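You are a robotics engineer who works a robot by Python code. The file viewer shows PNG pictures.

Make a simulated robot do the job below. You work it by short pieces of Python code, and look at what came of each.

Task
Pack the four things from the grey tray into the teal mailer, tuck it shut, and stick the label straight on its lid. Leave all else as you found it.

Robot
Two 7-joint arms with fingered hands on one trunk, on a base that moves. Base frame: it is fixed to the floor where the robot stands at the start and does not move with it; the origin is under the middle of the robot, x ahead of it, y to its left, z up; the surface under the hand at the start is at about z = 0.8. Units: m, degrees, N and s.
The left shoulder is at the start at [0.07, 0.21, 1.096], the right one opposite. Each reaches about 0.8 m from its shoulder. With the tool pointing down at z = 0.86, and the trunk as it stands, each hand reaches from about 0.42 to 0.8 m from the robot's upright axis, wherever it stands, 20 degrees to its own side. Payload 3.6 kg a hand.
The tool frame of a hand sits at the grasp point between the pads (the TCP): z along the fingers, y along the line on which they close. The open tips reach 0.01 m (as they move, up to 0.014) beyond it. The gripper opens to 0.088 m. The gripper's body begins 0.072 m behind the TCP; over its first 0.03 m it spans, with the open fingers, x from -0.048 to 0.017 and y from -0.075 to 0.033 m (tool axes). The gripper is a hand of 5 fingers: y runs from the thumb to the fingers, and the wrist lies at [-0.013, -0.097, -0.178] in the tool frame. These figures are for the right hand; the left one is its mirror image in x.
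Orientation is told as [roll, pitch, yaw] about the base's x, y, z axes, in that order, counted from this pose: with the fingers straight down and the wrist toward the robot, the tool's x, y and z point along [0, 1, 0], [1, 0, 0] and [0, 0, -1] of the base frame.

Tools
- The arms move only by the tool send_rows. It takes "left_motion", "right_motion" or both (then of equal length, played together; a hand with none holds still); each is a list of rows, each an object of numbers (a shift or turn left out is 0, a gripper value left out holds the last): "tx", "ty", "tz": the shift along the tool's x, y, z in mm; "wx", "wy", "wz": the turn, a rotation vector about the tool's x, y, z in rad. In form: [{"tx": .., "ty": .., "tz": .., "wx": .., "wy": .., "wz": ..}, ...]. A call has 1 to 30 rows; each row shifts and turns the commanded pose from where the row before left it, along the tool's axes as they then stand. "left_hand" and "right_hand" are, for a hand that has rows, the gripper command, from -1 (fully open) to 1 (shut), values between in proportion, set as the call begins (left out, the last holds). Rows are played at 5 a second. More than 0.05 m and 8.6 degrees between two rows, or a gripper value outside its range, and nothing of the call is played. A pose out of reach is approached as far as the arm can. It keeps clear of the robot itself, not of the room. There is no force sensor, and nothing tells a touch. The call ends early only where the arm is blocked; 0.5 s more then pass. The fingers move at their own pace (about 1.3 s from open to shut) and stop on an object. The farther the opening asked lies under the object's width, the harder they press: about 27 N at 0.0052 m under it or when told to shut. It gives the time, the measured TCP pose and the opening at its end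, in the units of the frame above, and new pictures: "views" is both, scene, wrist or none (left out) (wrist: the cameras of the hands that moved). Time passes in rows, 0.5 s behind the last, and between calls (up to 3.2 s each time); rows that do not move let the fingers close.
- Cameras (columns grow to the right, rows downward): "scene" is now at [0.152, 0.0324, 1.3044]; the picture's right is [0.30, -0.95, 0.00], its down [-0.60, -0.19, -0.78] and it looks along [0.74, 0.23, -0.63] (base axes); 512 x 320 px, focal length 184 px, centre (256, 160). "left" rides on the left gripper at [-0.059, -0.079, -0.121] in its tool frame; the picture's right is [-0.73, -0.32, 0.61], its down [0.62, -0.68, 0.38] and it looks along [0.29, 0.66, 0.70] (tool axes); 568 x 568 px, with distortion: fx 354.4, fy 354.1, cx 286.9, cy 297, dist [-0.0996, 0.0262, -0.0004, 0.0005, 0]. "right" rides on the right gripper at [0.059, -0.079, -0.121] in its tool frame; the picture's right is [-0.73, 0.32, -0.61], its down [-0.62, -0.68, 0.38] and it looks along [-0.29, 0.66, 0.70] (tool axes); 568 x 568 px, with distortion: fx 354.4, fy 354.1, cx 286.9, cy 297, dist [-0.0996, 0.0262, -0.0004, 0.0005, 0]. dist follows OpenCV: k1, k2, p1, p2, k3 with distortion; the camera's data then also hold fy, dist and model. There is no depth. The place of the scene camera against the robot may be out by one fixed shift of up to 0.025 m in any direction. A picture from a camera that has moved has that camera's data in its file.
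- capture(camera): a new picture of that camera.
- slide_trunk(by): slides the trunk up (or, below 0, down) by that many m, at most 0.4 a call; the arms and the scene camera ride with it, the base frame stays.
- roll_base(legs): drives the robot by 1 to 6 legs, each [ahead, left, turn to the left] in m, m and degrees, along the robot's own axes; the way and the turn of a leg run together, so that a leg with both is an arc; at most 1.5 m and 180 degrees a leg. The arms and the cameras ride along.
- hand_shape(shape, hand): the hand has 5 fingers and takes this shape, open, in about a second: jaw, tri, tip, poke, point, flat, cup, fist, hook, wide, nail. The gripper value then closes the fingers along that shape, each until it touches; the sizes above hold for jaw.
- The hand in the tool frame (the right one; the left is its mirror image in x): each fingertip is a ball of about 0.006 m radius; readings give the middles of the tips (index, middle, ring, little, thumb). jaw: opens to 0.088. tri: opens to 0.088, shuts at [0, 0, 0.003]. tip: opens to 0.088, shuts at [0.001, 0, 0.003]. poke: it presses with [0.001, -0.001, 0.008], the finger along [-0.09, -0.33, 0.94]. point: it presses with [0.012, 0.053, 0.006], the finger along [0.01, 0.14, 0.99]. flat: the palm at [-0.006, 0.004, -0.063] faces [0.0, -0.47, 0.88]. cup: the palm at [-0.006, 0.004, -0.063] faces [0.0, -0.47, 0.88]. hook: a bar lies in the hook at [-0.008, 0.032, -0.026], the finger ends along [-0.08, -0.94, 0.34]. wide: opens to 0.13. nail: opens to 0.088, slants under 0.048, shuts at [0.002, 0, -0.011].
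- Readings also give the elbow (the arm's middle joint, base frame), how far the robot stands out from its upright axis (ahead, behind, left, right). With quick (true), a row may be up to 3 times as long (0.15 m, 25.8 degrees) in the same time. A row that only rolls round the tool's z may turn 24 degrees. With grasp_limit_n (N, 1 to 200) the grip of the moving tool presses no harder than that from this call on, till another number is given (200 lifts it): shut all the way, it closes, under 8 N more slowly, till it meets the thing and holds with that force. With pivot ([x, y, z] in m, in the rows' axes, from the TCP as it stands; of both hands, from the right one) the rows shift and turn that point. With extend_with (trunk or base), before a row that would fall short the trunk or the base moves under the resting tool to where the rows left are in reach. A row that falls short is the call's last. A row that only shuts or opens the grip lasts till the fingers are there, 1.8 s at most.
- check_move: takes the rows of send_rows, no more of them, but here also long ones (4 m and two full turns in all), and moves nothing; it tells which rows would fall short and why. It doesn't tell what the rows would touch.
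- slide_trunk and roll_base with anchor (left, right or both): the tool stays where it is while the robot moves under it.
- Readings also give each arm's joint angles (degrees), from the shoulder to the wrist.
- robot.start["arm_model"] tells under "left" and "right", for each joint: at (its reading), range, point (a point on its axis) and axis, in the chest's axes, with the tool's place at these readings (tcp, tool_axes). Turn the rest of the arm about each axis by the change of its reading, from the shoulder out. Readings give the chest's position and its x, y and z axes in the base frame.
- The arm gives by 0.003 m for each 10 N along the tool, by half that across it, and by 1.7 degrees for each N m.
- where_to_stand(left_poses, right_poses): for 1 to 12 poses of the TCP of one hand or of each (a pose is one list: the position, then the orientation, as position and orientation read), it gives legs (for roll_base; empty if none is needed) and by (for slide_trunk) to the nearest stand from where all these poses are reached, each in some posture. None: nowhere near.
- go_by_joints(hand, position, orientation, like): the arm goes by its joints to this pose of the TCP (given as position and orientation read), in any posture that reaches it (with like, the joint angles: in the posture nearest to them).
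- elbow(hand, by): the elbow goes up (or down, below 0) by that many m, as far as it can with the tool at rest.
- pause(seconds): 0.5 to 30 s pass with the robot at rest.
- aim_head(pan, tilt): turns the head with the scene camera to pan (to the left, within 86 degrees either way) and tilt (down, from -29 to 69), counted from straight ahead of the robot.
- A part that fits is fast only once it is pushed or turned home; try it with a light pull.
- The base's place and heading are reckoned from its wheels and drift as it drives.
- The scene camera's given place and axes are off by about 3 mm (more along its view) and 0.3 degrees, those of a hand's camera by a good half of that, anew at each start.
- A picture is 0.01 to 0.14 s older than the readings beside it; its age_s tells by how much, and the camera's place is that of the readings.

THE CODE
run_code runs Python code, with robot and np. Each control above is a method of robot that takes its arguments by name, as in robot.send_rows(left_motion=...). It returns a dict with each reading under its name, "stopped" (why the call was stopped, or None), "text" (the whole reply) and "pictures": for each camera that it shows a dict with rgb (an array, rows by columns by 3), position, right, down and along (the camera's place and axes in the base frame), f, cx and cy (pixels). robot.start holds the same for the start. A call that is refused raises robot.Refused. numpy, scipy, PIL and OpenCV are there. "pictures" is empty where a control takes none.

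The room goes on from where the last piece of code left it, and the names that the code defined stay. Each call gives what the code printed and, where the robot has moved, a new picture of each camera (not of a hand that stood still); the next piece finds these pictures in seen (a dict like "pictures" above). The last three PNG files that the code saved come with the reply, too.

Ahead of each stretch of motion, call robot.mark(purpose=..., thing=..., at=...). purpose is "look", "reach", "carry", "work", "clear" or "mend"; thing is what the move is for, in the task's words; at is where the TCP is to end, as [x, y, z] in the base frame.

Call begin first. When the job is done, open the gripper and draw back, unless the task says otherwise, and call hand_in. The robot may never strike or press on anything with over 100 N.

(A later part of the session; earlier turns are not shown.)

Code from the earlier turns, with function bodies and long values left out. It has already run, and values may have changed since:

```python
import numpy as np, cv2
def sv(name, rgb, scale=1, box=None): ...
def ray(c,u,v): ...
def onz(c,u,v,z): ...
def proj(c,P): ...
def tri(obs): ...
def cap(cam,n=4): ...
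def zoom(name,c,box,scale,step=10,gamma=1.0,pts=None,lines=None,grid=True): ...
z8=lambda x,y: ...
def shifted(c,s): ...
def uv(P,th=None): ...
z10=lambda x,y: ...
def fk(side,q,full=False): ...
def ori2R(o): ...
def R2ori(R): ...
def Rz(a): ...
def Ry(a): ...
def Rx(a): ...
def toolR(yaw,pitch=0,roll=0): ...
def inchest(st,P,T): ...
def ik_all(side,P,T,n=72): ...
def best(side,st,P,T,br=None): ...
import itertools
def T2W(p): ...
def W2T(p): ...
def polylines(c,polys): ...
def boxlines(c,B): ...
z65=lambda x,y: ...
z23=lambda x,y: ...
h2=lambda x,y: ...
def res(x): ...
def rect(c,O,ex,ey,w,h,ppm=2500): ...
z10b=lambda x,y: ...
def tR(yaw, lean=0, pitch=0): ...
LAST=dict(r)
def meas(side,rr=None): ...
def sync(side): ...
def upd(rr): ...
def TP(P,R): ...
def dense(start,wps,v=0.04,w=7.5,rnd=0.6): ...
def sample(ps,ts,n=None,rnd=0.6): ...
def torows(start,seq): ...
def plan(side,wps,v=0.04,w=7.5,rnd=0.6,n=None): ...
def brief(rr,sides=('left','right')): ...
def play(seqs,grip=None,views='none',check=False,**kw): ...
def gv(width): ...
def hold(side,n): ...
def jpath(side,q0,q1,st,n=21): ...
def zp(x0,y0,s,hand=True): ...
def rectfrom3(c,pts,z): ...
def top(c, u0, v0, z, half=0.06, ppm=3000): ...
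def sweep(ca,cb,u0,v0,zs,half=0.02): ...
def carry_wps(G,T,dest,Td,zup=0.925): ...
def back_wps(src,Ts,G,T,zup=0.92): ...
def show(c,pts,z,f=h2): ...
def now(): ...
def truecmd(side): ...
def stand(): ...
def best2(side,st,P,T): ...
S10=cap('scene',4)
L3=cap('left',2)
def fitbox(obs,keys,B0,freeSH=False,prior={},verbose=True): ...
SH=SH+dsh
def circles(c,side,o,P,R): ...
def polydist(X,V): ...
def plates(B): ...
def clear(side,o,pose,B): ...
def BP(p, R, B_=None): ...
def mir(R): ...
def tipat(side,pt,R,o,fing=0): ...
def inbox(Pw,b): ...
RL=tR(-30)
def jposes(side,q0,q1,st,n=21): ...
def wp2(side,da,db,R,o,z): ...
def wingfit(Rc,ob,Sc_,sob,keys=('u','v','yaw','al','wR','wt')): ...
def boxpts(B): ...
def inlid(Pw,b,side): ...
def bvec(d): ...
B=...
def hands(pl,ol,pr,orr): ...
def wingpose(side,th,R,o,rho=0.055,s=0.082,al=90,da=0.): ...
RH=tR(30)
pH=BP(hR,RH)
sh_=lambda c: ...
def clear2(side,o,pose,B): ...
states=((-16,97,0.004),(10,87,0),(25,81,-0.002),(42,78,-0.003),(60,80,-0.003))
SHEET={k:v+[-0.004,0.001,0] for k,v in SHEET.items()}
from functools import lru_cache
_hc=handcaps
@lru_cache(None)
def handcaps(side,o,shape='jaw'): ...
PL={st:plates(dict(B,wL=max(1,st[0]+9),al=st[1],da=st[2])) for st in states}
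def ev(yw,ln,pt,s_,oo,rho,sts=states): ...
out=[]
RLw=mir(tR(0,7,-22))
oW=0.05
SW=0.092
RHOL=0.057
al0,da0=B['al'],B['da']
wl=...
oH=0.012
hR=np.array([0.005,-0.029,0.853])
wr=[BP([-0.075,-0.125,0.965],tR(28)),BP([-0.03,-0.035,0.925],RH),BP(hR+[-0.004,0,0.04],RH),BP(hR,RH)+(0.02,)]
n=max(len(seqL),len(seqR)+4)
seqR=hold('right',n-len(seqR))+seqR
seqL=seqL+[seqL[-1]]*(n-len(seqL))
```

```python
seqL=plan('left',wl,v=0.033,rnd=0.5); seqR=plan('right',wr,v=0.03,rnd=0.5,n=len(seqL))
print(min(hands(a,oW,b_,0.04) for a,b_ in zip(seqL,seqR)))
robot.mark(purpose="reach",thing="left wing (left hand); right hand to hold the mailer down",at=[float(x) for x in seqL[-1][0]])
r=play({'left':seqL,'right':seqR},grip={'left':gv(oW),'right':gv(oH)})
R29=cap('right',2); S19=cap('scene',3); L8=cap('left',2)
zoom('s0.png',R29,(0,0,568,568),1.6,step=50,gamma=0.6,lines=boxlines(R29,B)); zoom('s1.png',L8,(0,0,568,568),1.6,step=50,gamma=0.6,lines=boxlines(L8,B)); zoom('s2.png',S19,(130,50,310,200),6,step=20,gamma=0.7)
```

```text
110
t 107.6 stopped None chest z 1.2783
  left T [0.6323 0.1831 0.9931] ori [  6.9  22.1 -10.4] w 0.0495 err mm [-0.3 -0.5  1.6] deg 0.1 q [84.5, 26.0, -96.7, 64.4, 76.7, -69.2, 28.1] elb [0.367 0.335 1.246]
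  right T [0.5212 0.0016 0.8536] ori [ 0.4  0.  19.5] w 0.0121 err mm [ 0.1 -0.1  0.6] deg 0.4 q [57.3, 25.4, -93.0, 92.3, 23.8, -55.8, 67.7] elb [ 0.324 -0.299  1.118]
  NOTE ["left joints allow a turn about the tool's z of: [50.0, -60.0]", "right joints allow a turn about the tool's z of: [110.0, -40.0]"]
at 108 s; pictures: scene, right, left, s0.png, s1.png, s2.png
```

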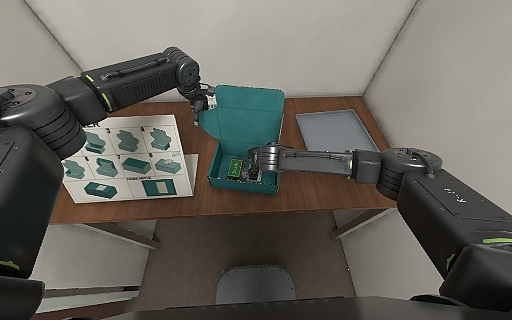

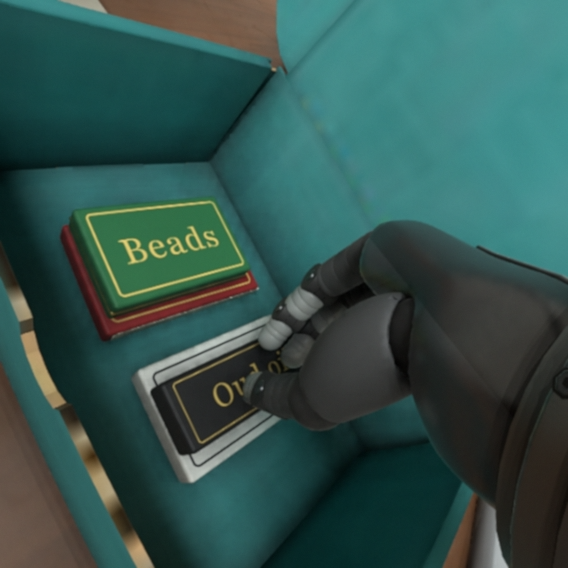

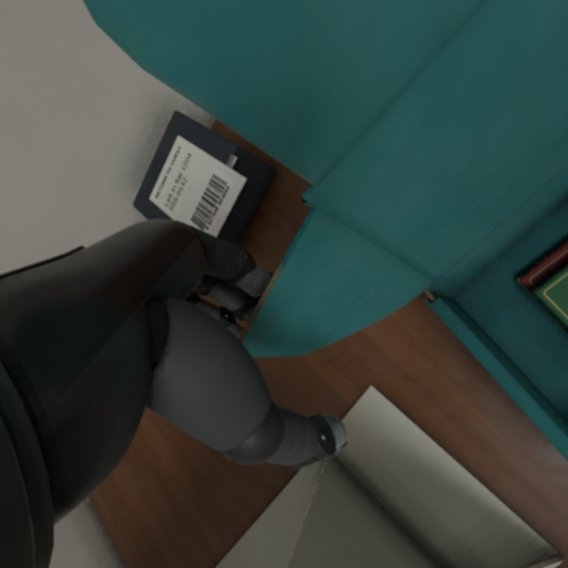

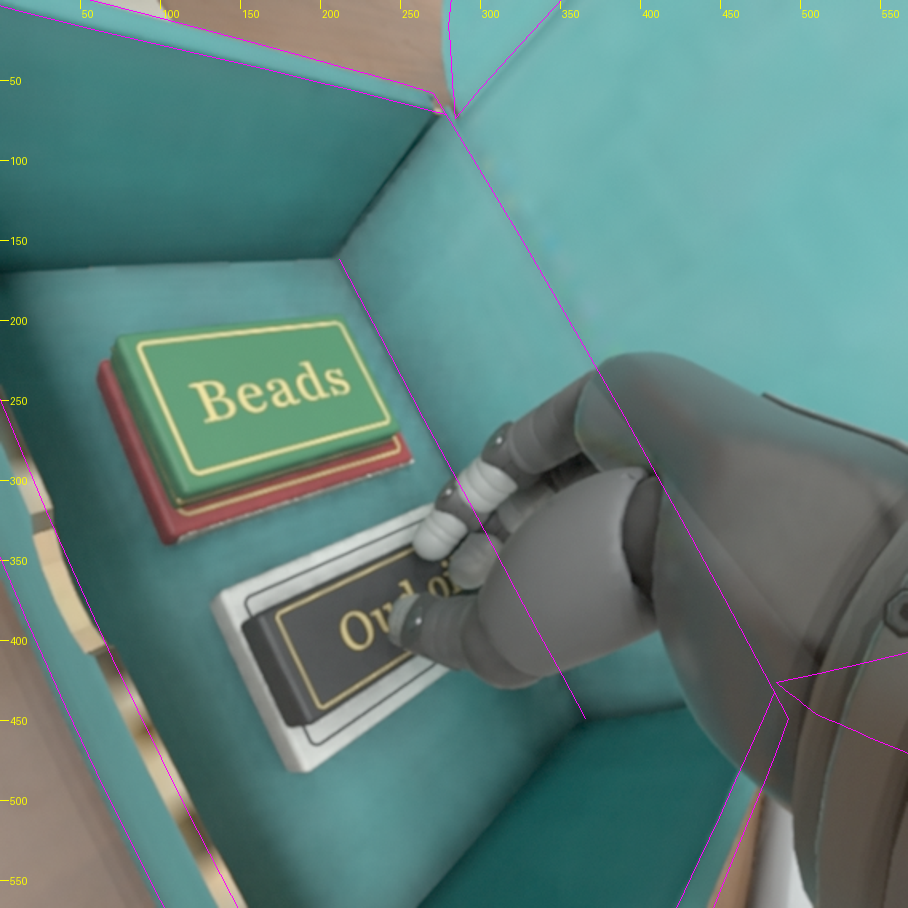

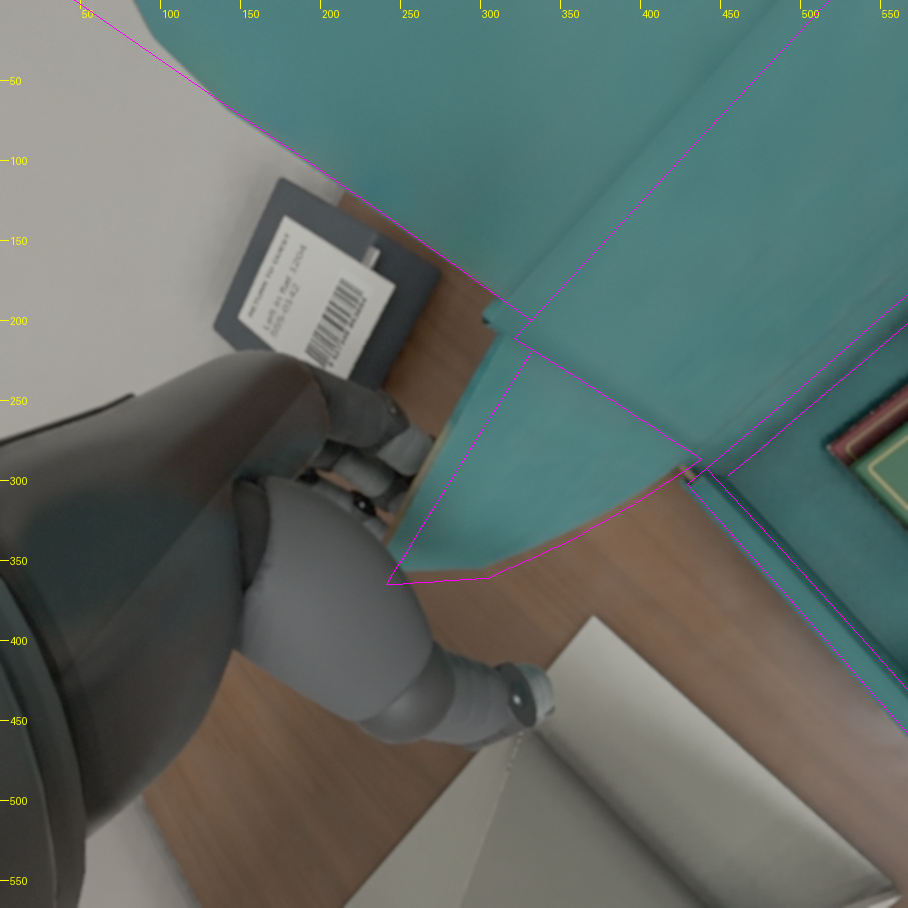

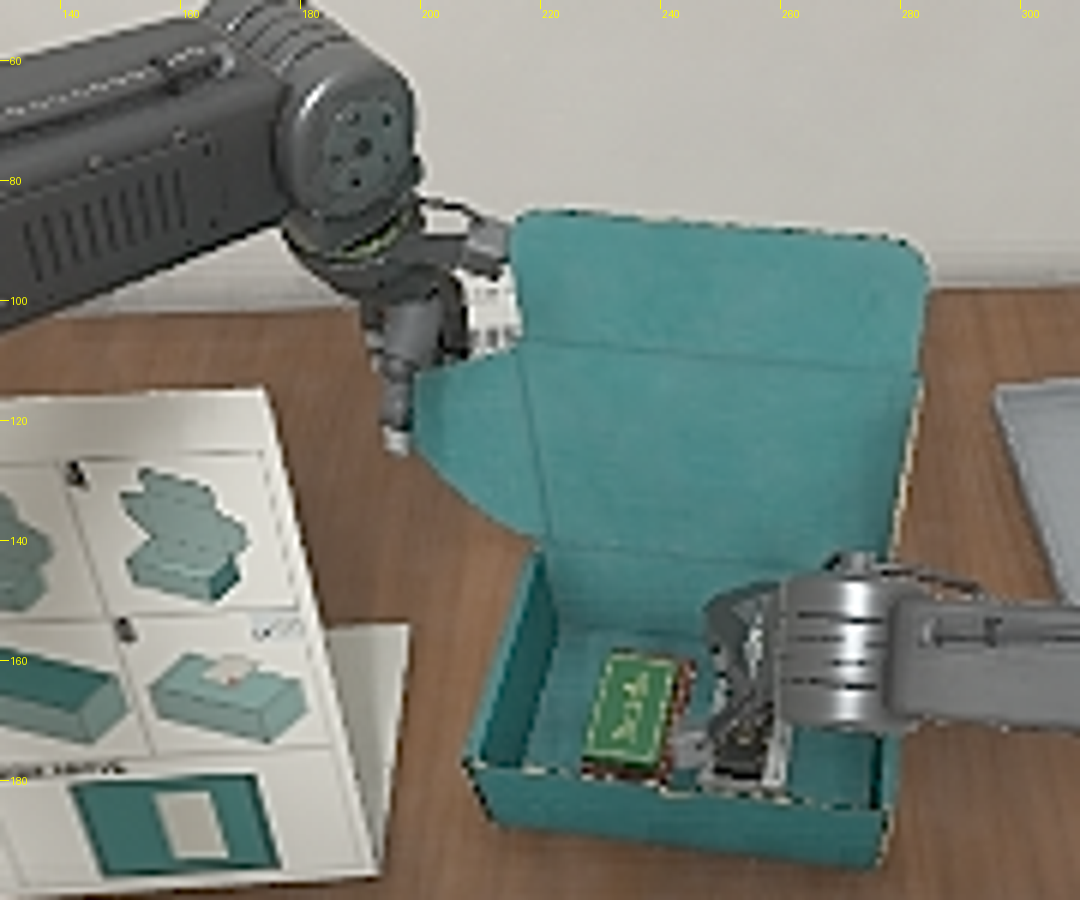

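```python
robot.mark(purpose="work",thing="left wing: fold inward, mailer held down by the right hand",at=[float(x) for x in wingpose('left',130,RLw,oW,0.06,SW,97,0.004)[0]])
r=play({'right':plan('right',[BP([0.005,-0.031,0.8405],RH)],v=0.008,rnd=0.4)})
sts=((-8,96,0.004),(3,90,0.001),(14,84,-0.001),(28,80,-0.002),(45,78,-0.002),(58,79,-0.002))
arc=[wingpose('left',th,RLw,oW,0.056,SW,al,da) for th,al,da in sts]
for ps,(th,al,da) in zip(arc,sts): print(th,{k:round(v) for k,v in clear2('left',oW,ps,dict(B,wL=max(1,th+9),al=al,da=da)).items()})
seq=plan('left',arc,v=0.015,rnd=0.4)
r=play({'left':seq}); brief(r,['right'])
R30=cap('right',2); S20=cap('scene',3); L9=cap('left',2); b=dict(B,al=79,da=-0.002,wL=67,fl=0)
zoom('s1.png',L9,(0,0,568,568),1.6,step=50,gamma=0.6,lines=boxlines(L9,b)); zoom('s2.png',S20,(130,50,310,200),6,step=20,gamma=0.7,lines=boxlines(shifted(S20,SH),b))
```

```text
t 108.7 stopped None chest z 1.2783
  right T [ 0.5209 -0.0001  0.8433] ori [ 0.4  0.  19.5] w 0.0122 err mm [0.2 0.2 2.8] deg 0.4 q [56.1, 25.2, -93.1, 90.9, 22.8, -54.4, 67.8] elb [ 0.322 -0.299  1.114]
  NOTE ["right joints allow a turn about the tool's z of: [110.0, -40.0]"]
-8 {'sheet': 48, 'flap': 35, 'wbody': 15}
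3 {'sheet': 34, 'flap': 35, 'wbody': 18}
14 {'sheet': 25, 'flap': 32, 'wbody': 19}
28 {'sheet': 14, 'flap': 26, 'wbody': 16}
45 {'sheet': 17, 'flap': 18, 'wbody': 9}
58 {'sheet': 26, 'flap': 13, 'wbody': 2}
t 110.9 stopped None chest z 1.2815
  left T [0.5328 0.1769 0.9851] ori [  6.7  22.1 -10.3] w 0.0491 err mm [0.1 0.1 1.9] deg 0.4 q [88.1, 38.6, -104.4, 96.4, 70.6, -69.2, 49.6] elb [0.337 0.394 1.262]
  NOTE ["left joints allow a turn about the tool's z of: [80.0, -70.0]"]
t 110.9 stopped None chest z 1.2815
  right T [0.5211 0.0001 0.8431] ori [ 0.4  0.  19.5] w 0.0121 err mm [0.5 0.4 2.6] deg 0.4 q [55.9, 25.0, -93.2, 90.3, 22.6, -54.0, 67.8] elb [ 0.318 -0.3    1.118]
at 111 s; pictures: scene, right, left, s1.png, s2.png
```

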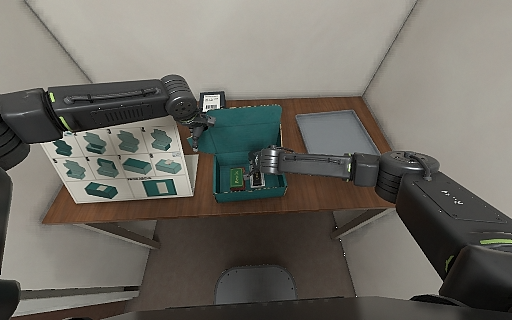

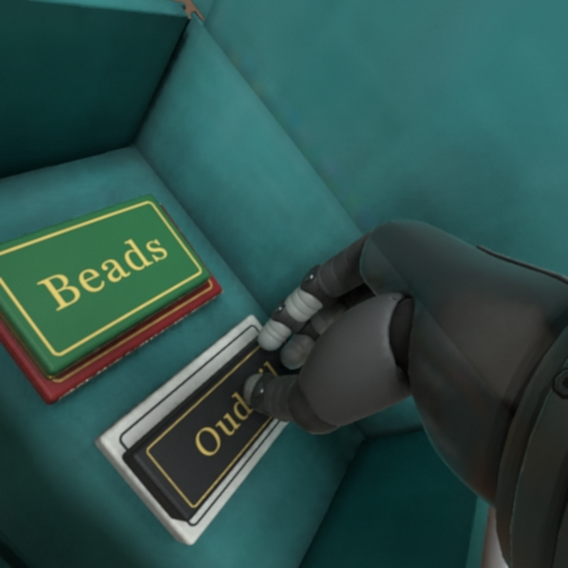

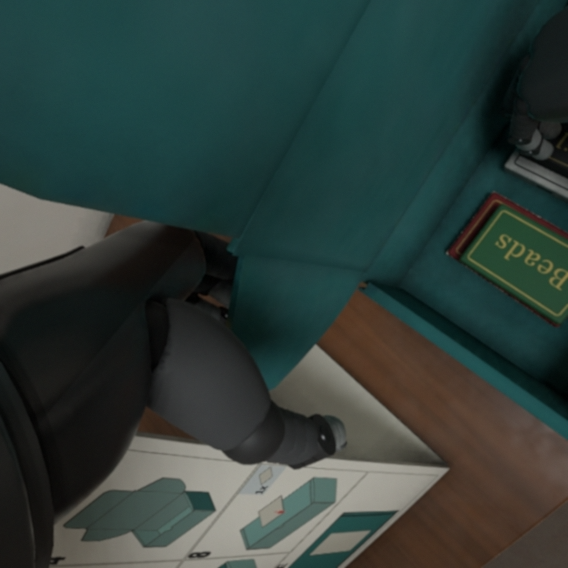

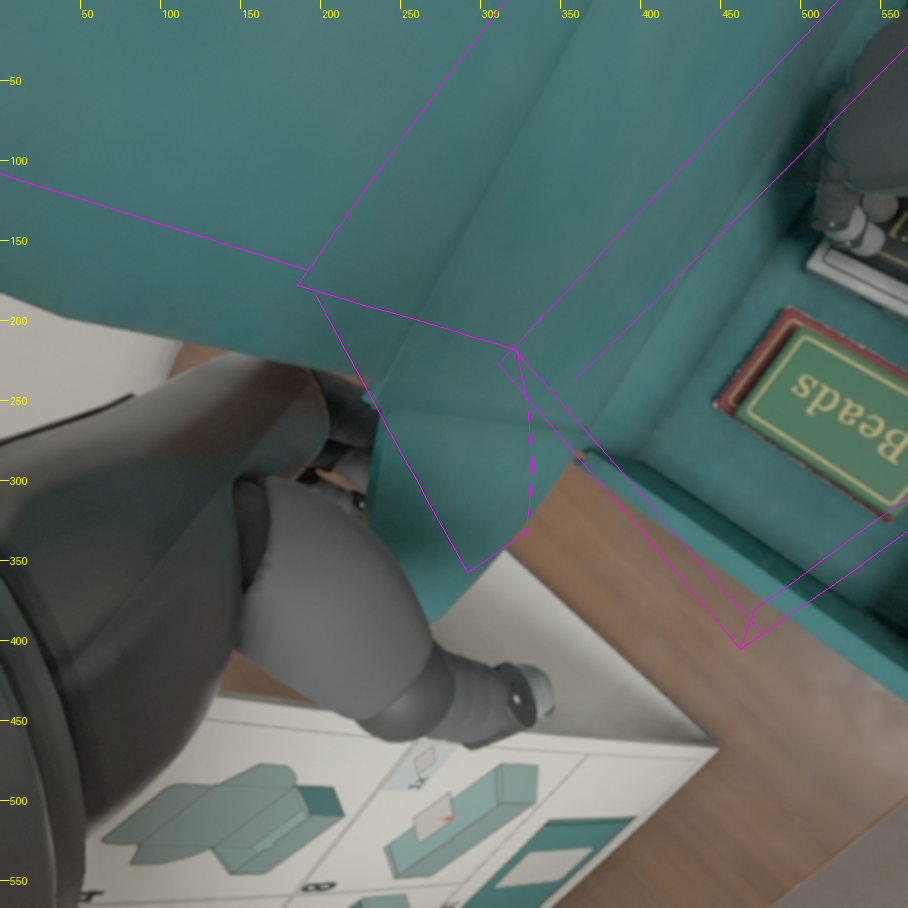

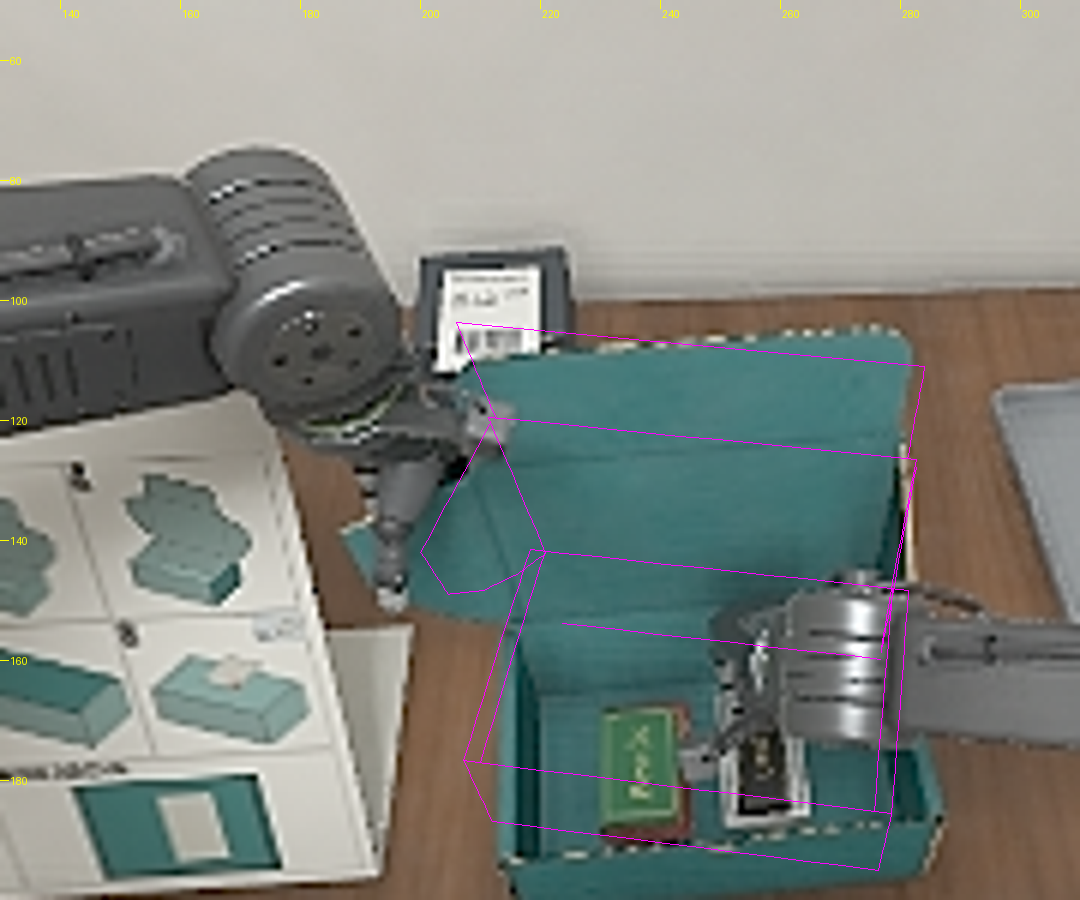

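```python
zoom('s0.png',S20,(170,90,310,215),8,step=20,gamma=0.7)
zoom('s1.png',R30,(0,0,568,568),2,step=50,gamma=0.6)
zoom('s2.png',L9,(0,0,568,568),2,step=50,gamma=0.55)
print(truecmd('right'),truecmd('left'),LAST['right_fingertips'])
```

```text
[0.5925 0.0166 1.78  ] [-0.0637 -0.5472  1.0453] [[0.0053, 0.0121, 0.0033], [-0.0093, 0.0117, 0.0032], [-0.0231, 0.0126, 0.0011], [-0.0366, 0.0134, -0.0099], [0.0001, -0.0131, 0.0037]]
at 111 s; pictures: scene, s0.png, s1.png, s2.png
```

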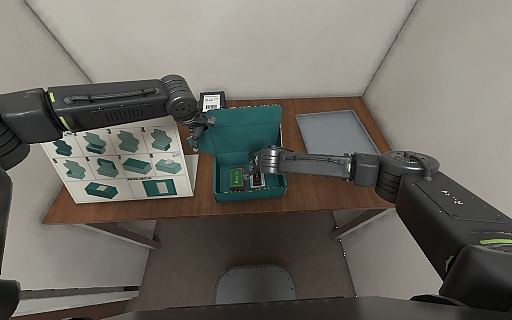

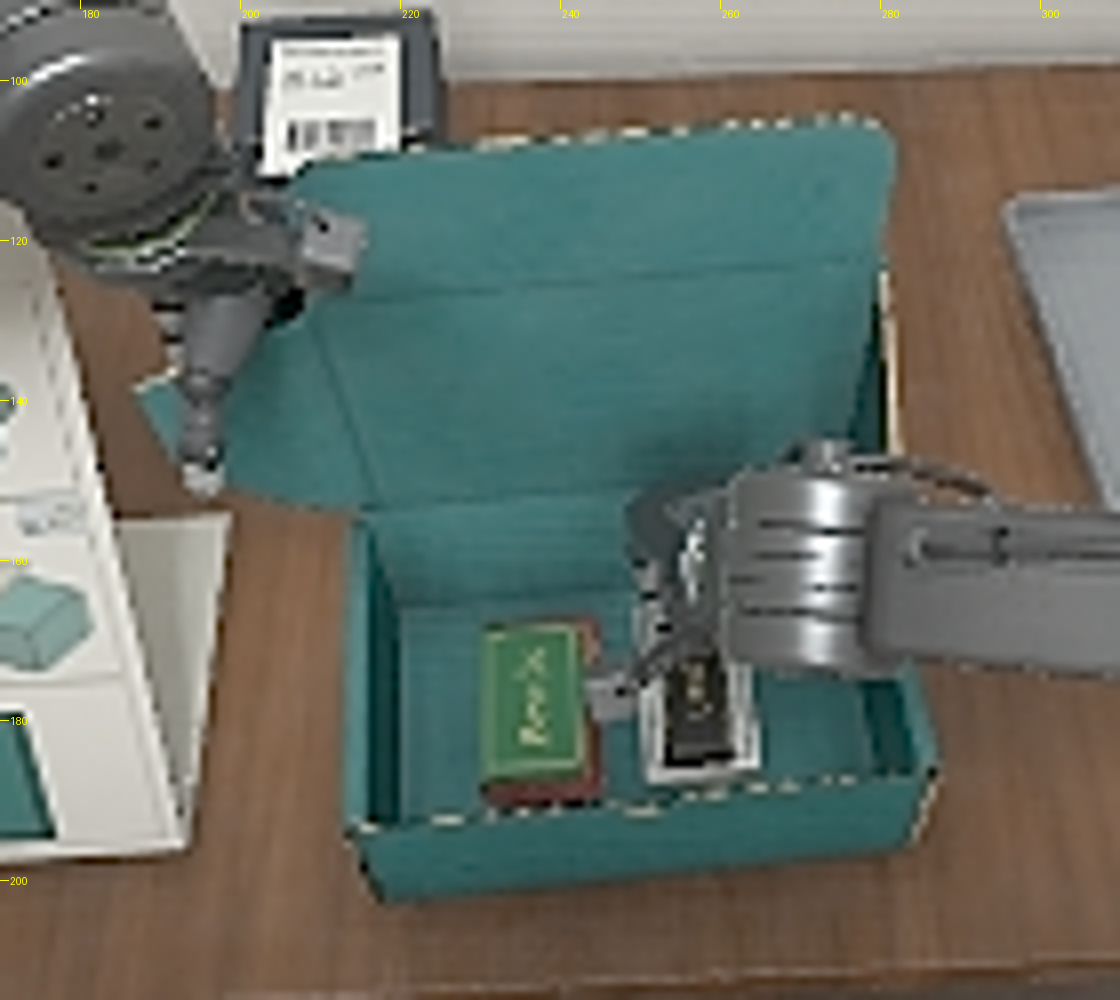

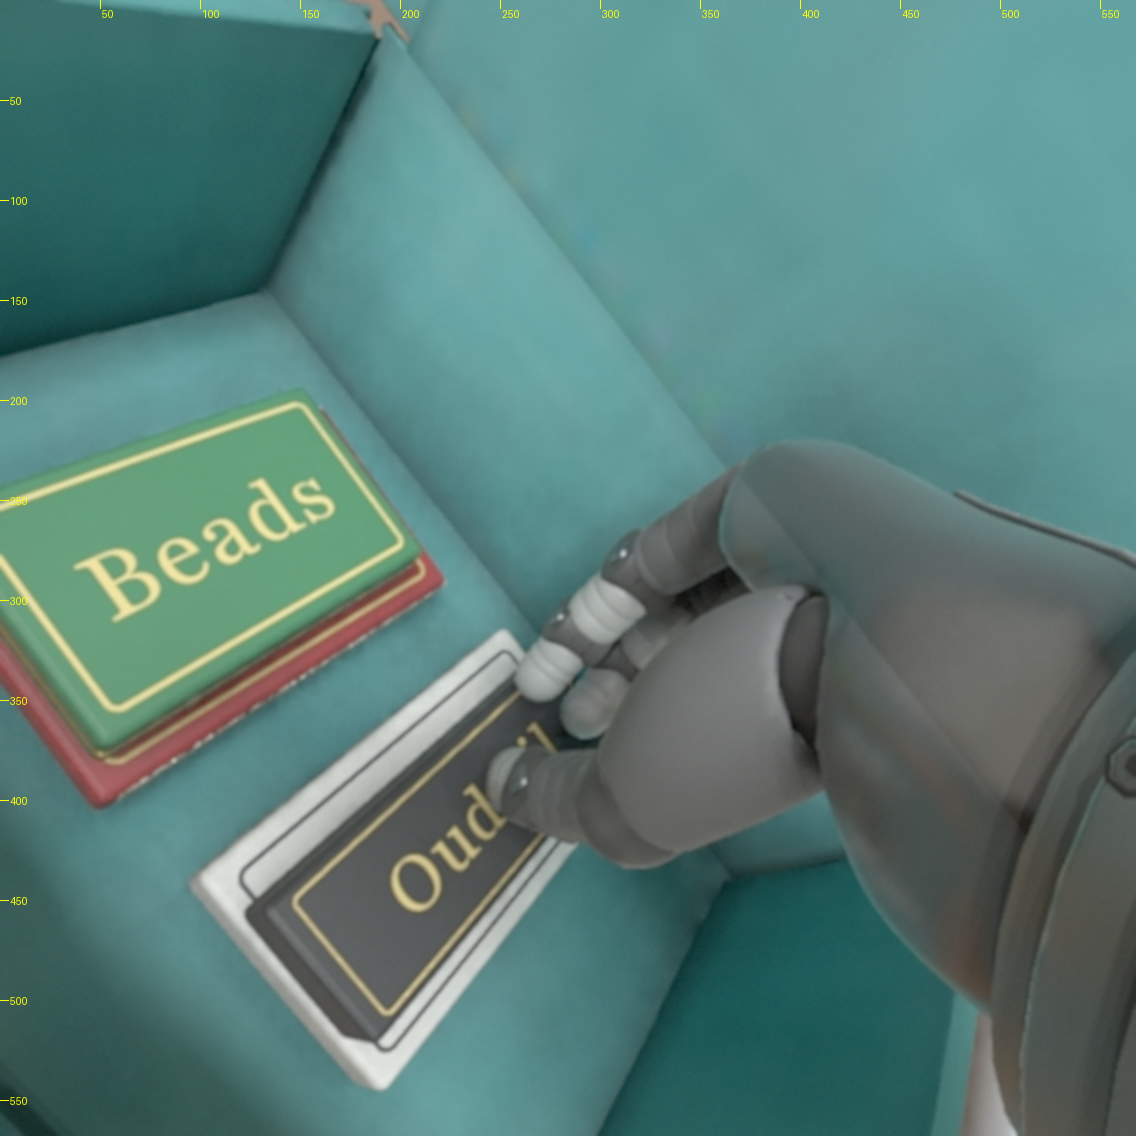

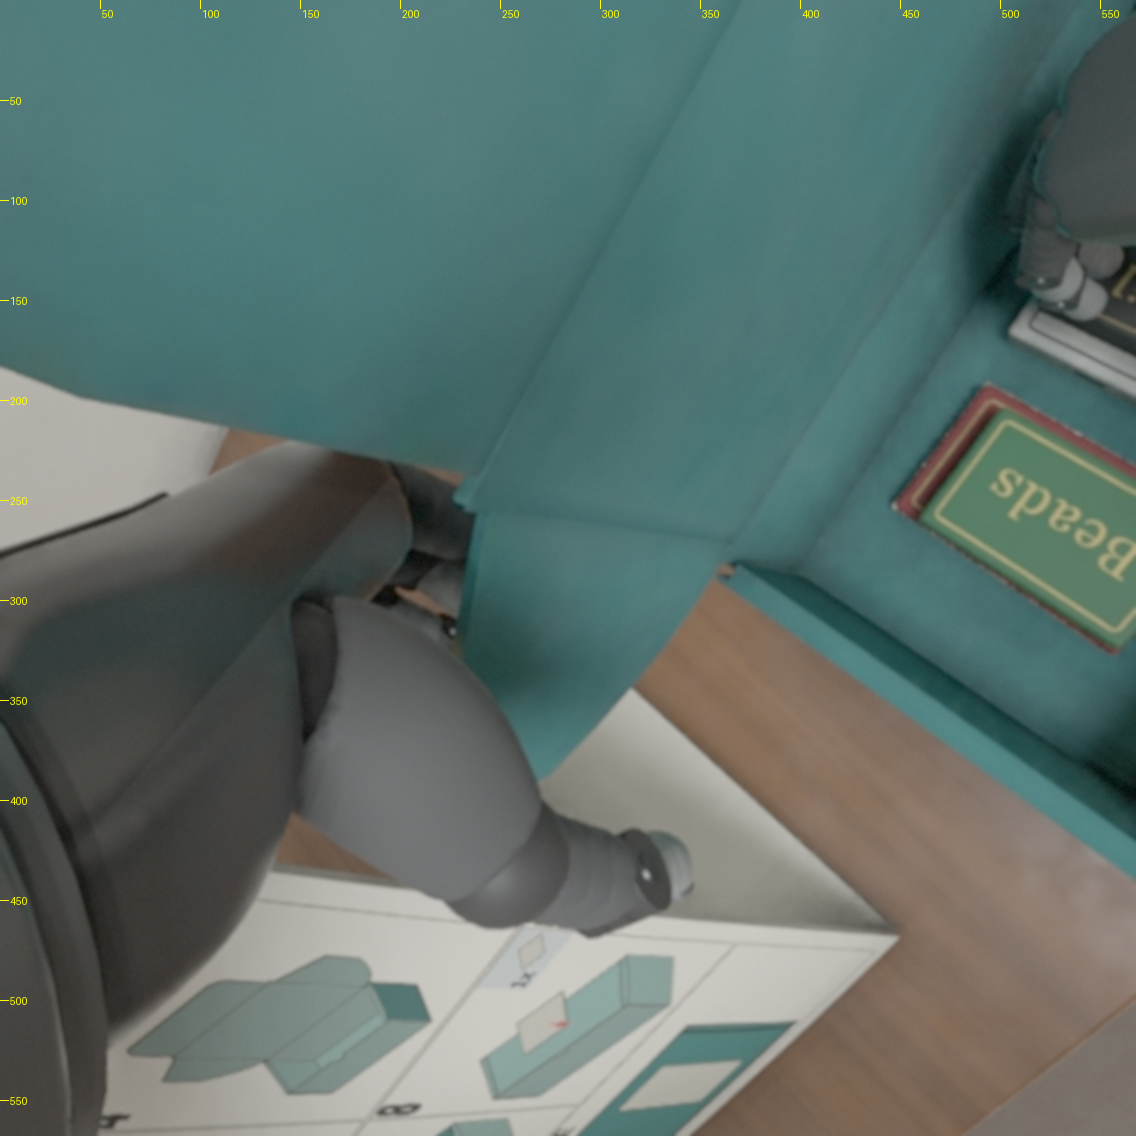

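```python
f8=zp(170,90,8,False)
obs=[(L9,{'lidL':h2(457,498),'rootL':h2(478,514),'TBL':h2(728,582),'hinL':h2(738,548),'frL':h2(468,475),('frL','frR'):[h2(600,245),h2(730,20)],('frL','ftL'):[h2(100,402)],('TBL','TFL'):[h2(1120,868)],('kneeL','m1L'):[h2(560,760)]}),
(R30,{'flL':h2(268,290),'flR':h2(733,878),'IBL':h2(378,37)}),
(S20,{'tipL':f8(135,392),'TFL':f8(345,829),'TFR':f8(938,770),'BFL':f8(380,902),'BFR':f8(913,843),'lidR':f8(886,255),('ftL','ftR'):[f8(400,152),f8(850,120)],'TBL':f8(348,517)})]
Bprev=dict(B)
B,_=fitbox(obs,['u','v','yaw','al','da','wL','fl'],dict(B,u=0.495,v=0.02,yaw=3,al=80,wL=10,da=0,fl=0),prior=dict(fl=(0,2)))
zoom('s0.png',L9,(0,0,568,568),1.6,step=50,gamma=0.55,lines=boxlines(L9,B)+sh_(L9))
P,R=meas('left'); print(inlid(P+R@np.array(LAST['left_fingertips'][0]),B,'left'),clear('left',oW,(P,R),B))
P,R=meas('right'); print(inbox(P,B),clear('right',oH,(P,R),B))
for z in (0.832,0.835):
    Q=np.array([inbox(onz(R30,*h2(*p),z),B) for p in [(295,902),(388,1016)]]); print('black front frame',Q,np.linalg.norm(Q[1]-Q[0]))
Q=np.array([inbox(onz(R30,*h2(*p),0.831),B) for p in [(302,403),(405,541),(117,712)]]); print('green',Q,(Q[0]+Q[2])/2)
```

```text
{'u': 0.4887, 'v': 0.0239, 'yaw': 3.5675, 'al': 85.6744, 'da': 0.0053, 'wL': 6.9476, 'fl': 1.3771} [] res [ 0.5  1.1  1.4 -0.6 -0.2  1.1 -1.4  0.7  1.   0.6  0.7  2.   0.2 -0.4
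 -0.3 -0.   1.6 -0.6  0.6  2.7  1.7 -0.6 -1.4 -0.2  0.1 -0.1 -0.  -0.1
 -0.1 -0.2  0.3 -0.1 -0.6  0.7  0.9  0.1 -0.   0.7]
{'s': np.float64(0.0836), 'rho': np.float64(0.0276), 'th': np.float64(-3.0)} {'lid': 11, 'flap': 9, 'wL': -2, 'wR': 207, 'front': 144, 'left': 78, 'right': 267, 'sheet': 25}
[ 0.0309 -0.0257  0.8431] {'lid': 2, 'flap': 84, 'wL': 117, 'wR': 23, 'front': 64, 'left': 123, 'right': 57, 'sheet': 206}
black front frame [[-0.0269 -0.0142  0.832 ]
 [-0.0282 -0.0406  0.832 ]] 0.02648832870951488
black front frame [[-0.0277 -0.0136  0.835 ]
 [-0.029  -0.0395  0.835 ]] 0.02589263915832641
green [[ 0.0436  0.0683  0.831 ]
 [ 0.0423  0.0279  0.831 ]
 [-0.0285  0.0303  0.831 ]] [0.0076 0.0493 0.831 ]
at 111 s; pictures: s0.png
```

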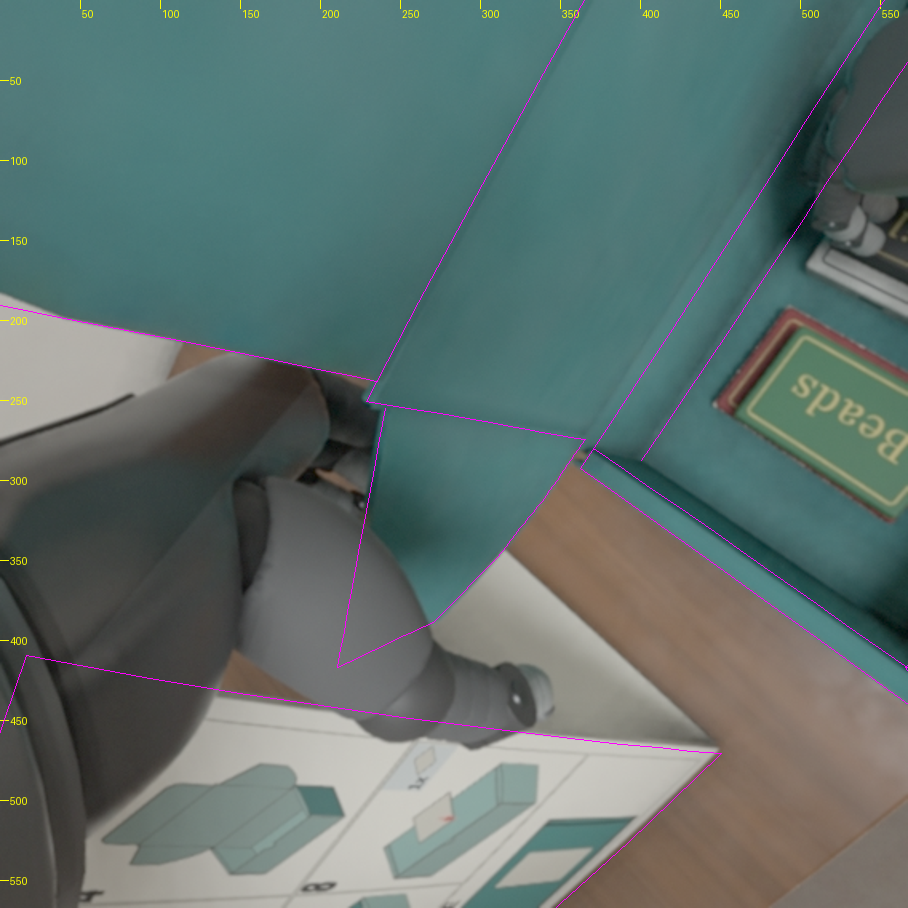

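```python
Bnow=dict(B); Bgoal=dict(B,u=0.522,v=0.027,yaw=-9.)
def lerpB(a,b,t,**k): 
    c={kk:(a[kk]*(1-t)+b[kk]*t) for kk in a}; c.update(k); return c
def thumbpose(b,Rt,oo,w=0.032,s=0.105):
    a=np.radians(b['al']); ds=np.array([-np.cos(a),0,np.sin(a)]); dn=np.array([-np.sin(a),0,-np.cos(a)])
    pt=np.array([b['D']/2+b['da'],0.111+w,0.887])+ds*s+dn*0.009
    W=T2W([b['u'],b['v'],0]+Rz(b['yaw'])@pt); Rw_=Rz(13.5)@Rt
    return W-Rw_@np.array([0,-oo/2-0.006,0.003]),Rw_
Rp=Rz(-10)@mir(tR(0,5,-8)); oo=0.05
for t,al in ((0,96),(0,102),(0.33,102),(0.66,102),(1,102)):
    b=lerpB(Bnow,Bgoal,t,al=al,wL=-1,da=0.005); ps=thumbpose(b,Rp,oo); print(t,W2T(ps[0]).round(3),{k:round(v) for k,v in clear2('left',oo,ps,b).items()},best2('left',stand(),W2T(ps[0]),Rz(-13.5)@ps[1])[2].round())
b=lerpB(Bnow,Bgoal,0,al=96,wL=1); p0=thumbpose(b,Rp,oo)
for ps in plan('left',[p0],v=0.02): print(W2T(ps[0]).round(3),round(clear2('left',oo,ps,b)['sheet']))
```

```text
0 [0.596 0.166 0.991] {'sheet': 38, 'flap': 4, 'wbody': -3} 29.0
0 [0.607 0.167 0.99 ] {'sheet': 42, 'flap': 2, 'wbody': 0} 29.0
0.33 [0.628 0.161 0.99 ] {'sheet': 53, 'flap': 4, 'wbody': 0} 31.0
0.66 [0.649 0.155 0.99 ] {'sheet': 62, 'flap': 7, 'wbody': 0} 32.0
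1 [0.67  0.147 0.99 ] {'sheet': 76, 'flap': 9, 'wbody': 0} 32.0
[0.535 0.176 0.983] 26
[0.546 0.174 0.985] 27
[0.564 0.172 0.987] 29
[0.582 0.169 0.989] 34
[0.594 0.167 0.991] 38
[0.596 0.166 0.991] 38
at 111 s; pictures: none, as the robot has not moved
```

```python
Rp=Rz(-8)@mir(tR(0,0,-8)); wps=[]
for t,al in ((0,97),(0.3,102),(0.6,102),(0.92,102)):
    b=lerpB(Bnow,Bgoal,t,al=al,wL=-1,da=0.005); ps=thumbpose(b,Rp,oo,w=0.04); wps.append(ps); print(t,W2T(ps[0]).round(3),{k:round(v) for k,v in clear2('left',oo,ps,b).items()})
seq=plan('left',[wps[0]+(0.022,)]+wps[1:],v=0.014)
print(min(clear2('left',oo,ps,Bnow)['sheet'] for ps in seq))
robot.mark(purpose="mend",thing="teal mailer: push it back from the sheet's edge",at=[float(x) for x in seq[-1][0]])
r=play({'left':seq})
R31=cap('right',2); S21=cap('scene',3); L10=cap('left',2); b=lerpB(Bnow,Bgoal,0.92,al=102,wL=-1,da=0.005)
zoom('s0.png',R31,(0,0,568,568),2,step=50,gamma=0.6,lines=boxlines(R31,b)); zoom('s1.png',L10,(0,0,568,568),2,step=50,gamma=0.6,lines=boxlines(L10,b)); zoom('s2.png',S21,(170,70,310,205),8,step=20,gamma=0.7,lines=boxlines(shifted(S21,SH),b))
```

```text
0 [0.597 0.176 0.991] {'sheet': 24, 'flap': 21, 'wbody': 0}
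0.3 [0.626 0.171 0.99 ] {'sheet': 39, 'flap': 21, 'wbody': 3}
0.6 [0.646 0.165 0.99 ] {'sheet': 47, 'flap': 23, 'wbody': 3}
0.92 [0.667 0.159 0.99 ] {'sheet': 61, 'flap': 26, 'wbody': 3}
21.475192795226548
t 113.8 stopped None chest z 1.278
  left T [0.6666 0.1591 0.9917] ori [ 0.   8.1 -7.8] w 0.0491 err mm [-0.1  0.6  1.5] deg 0.2 q [85.0, 27.5, -100.1, 67.7, 71.6, -53.4, 40.7] elb [0.363 0.34  1.249]
  NOTE ["left joints allow a turn about the tool's z of: [60.0, -70.0]"]
at 114 s; pictures: scene, left, s0.png, s1.png, s2.png
```

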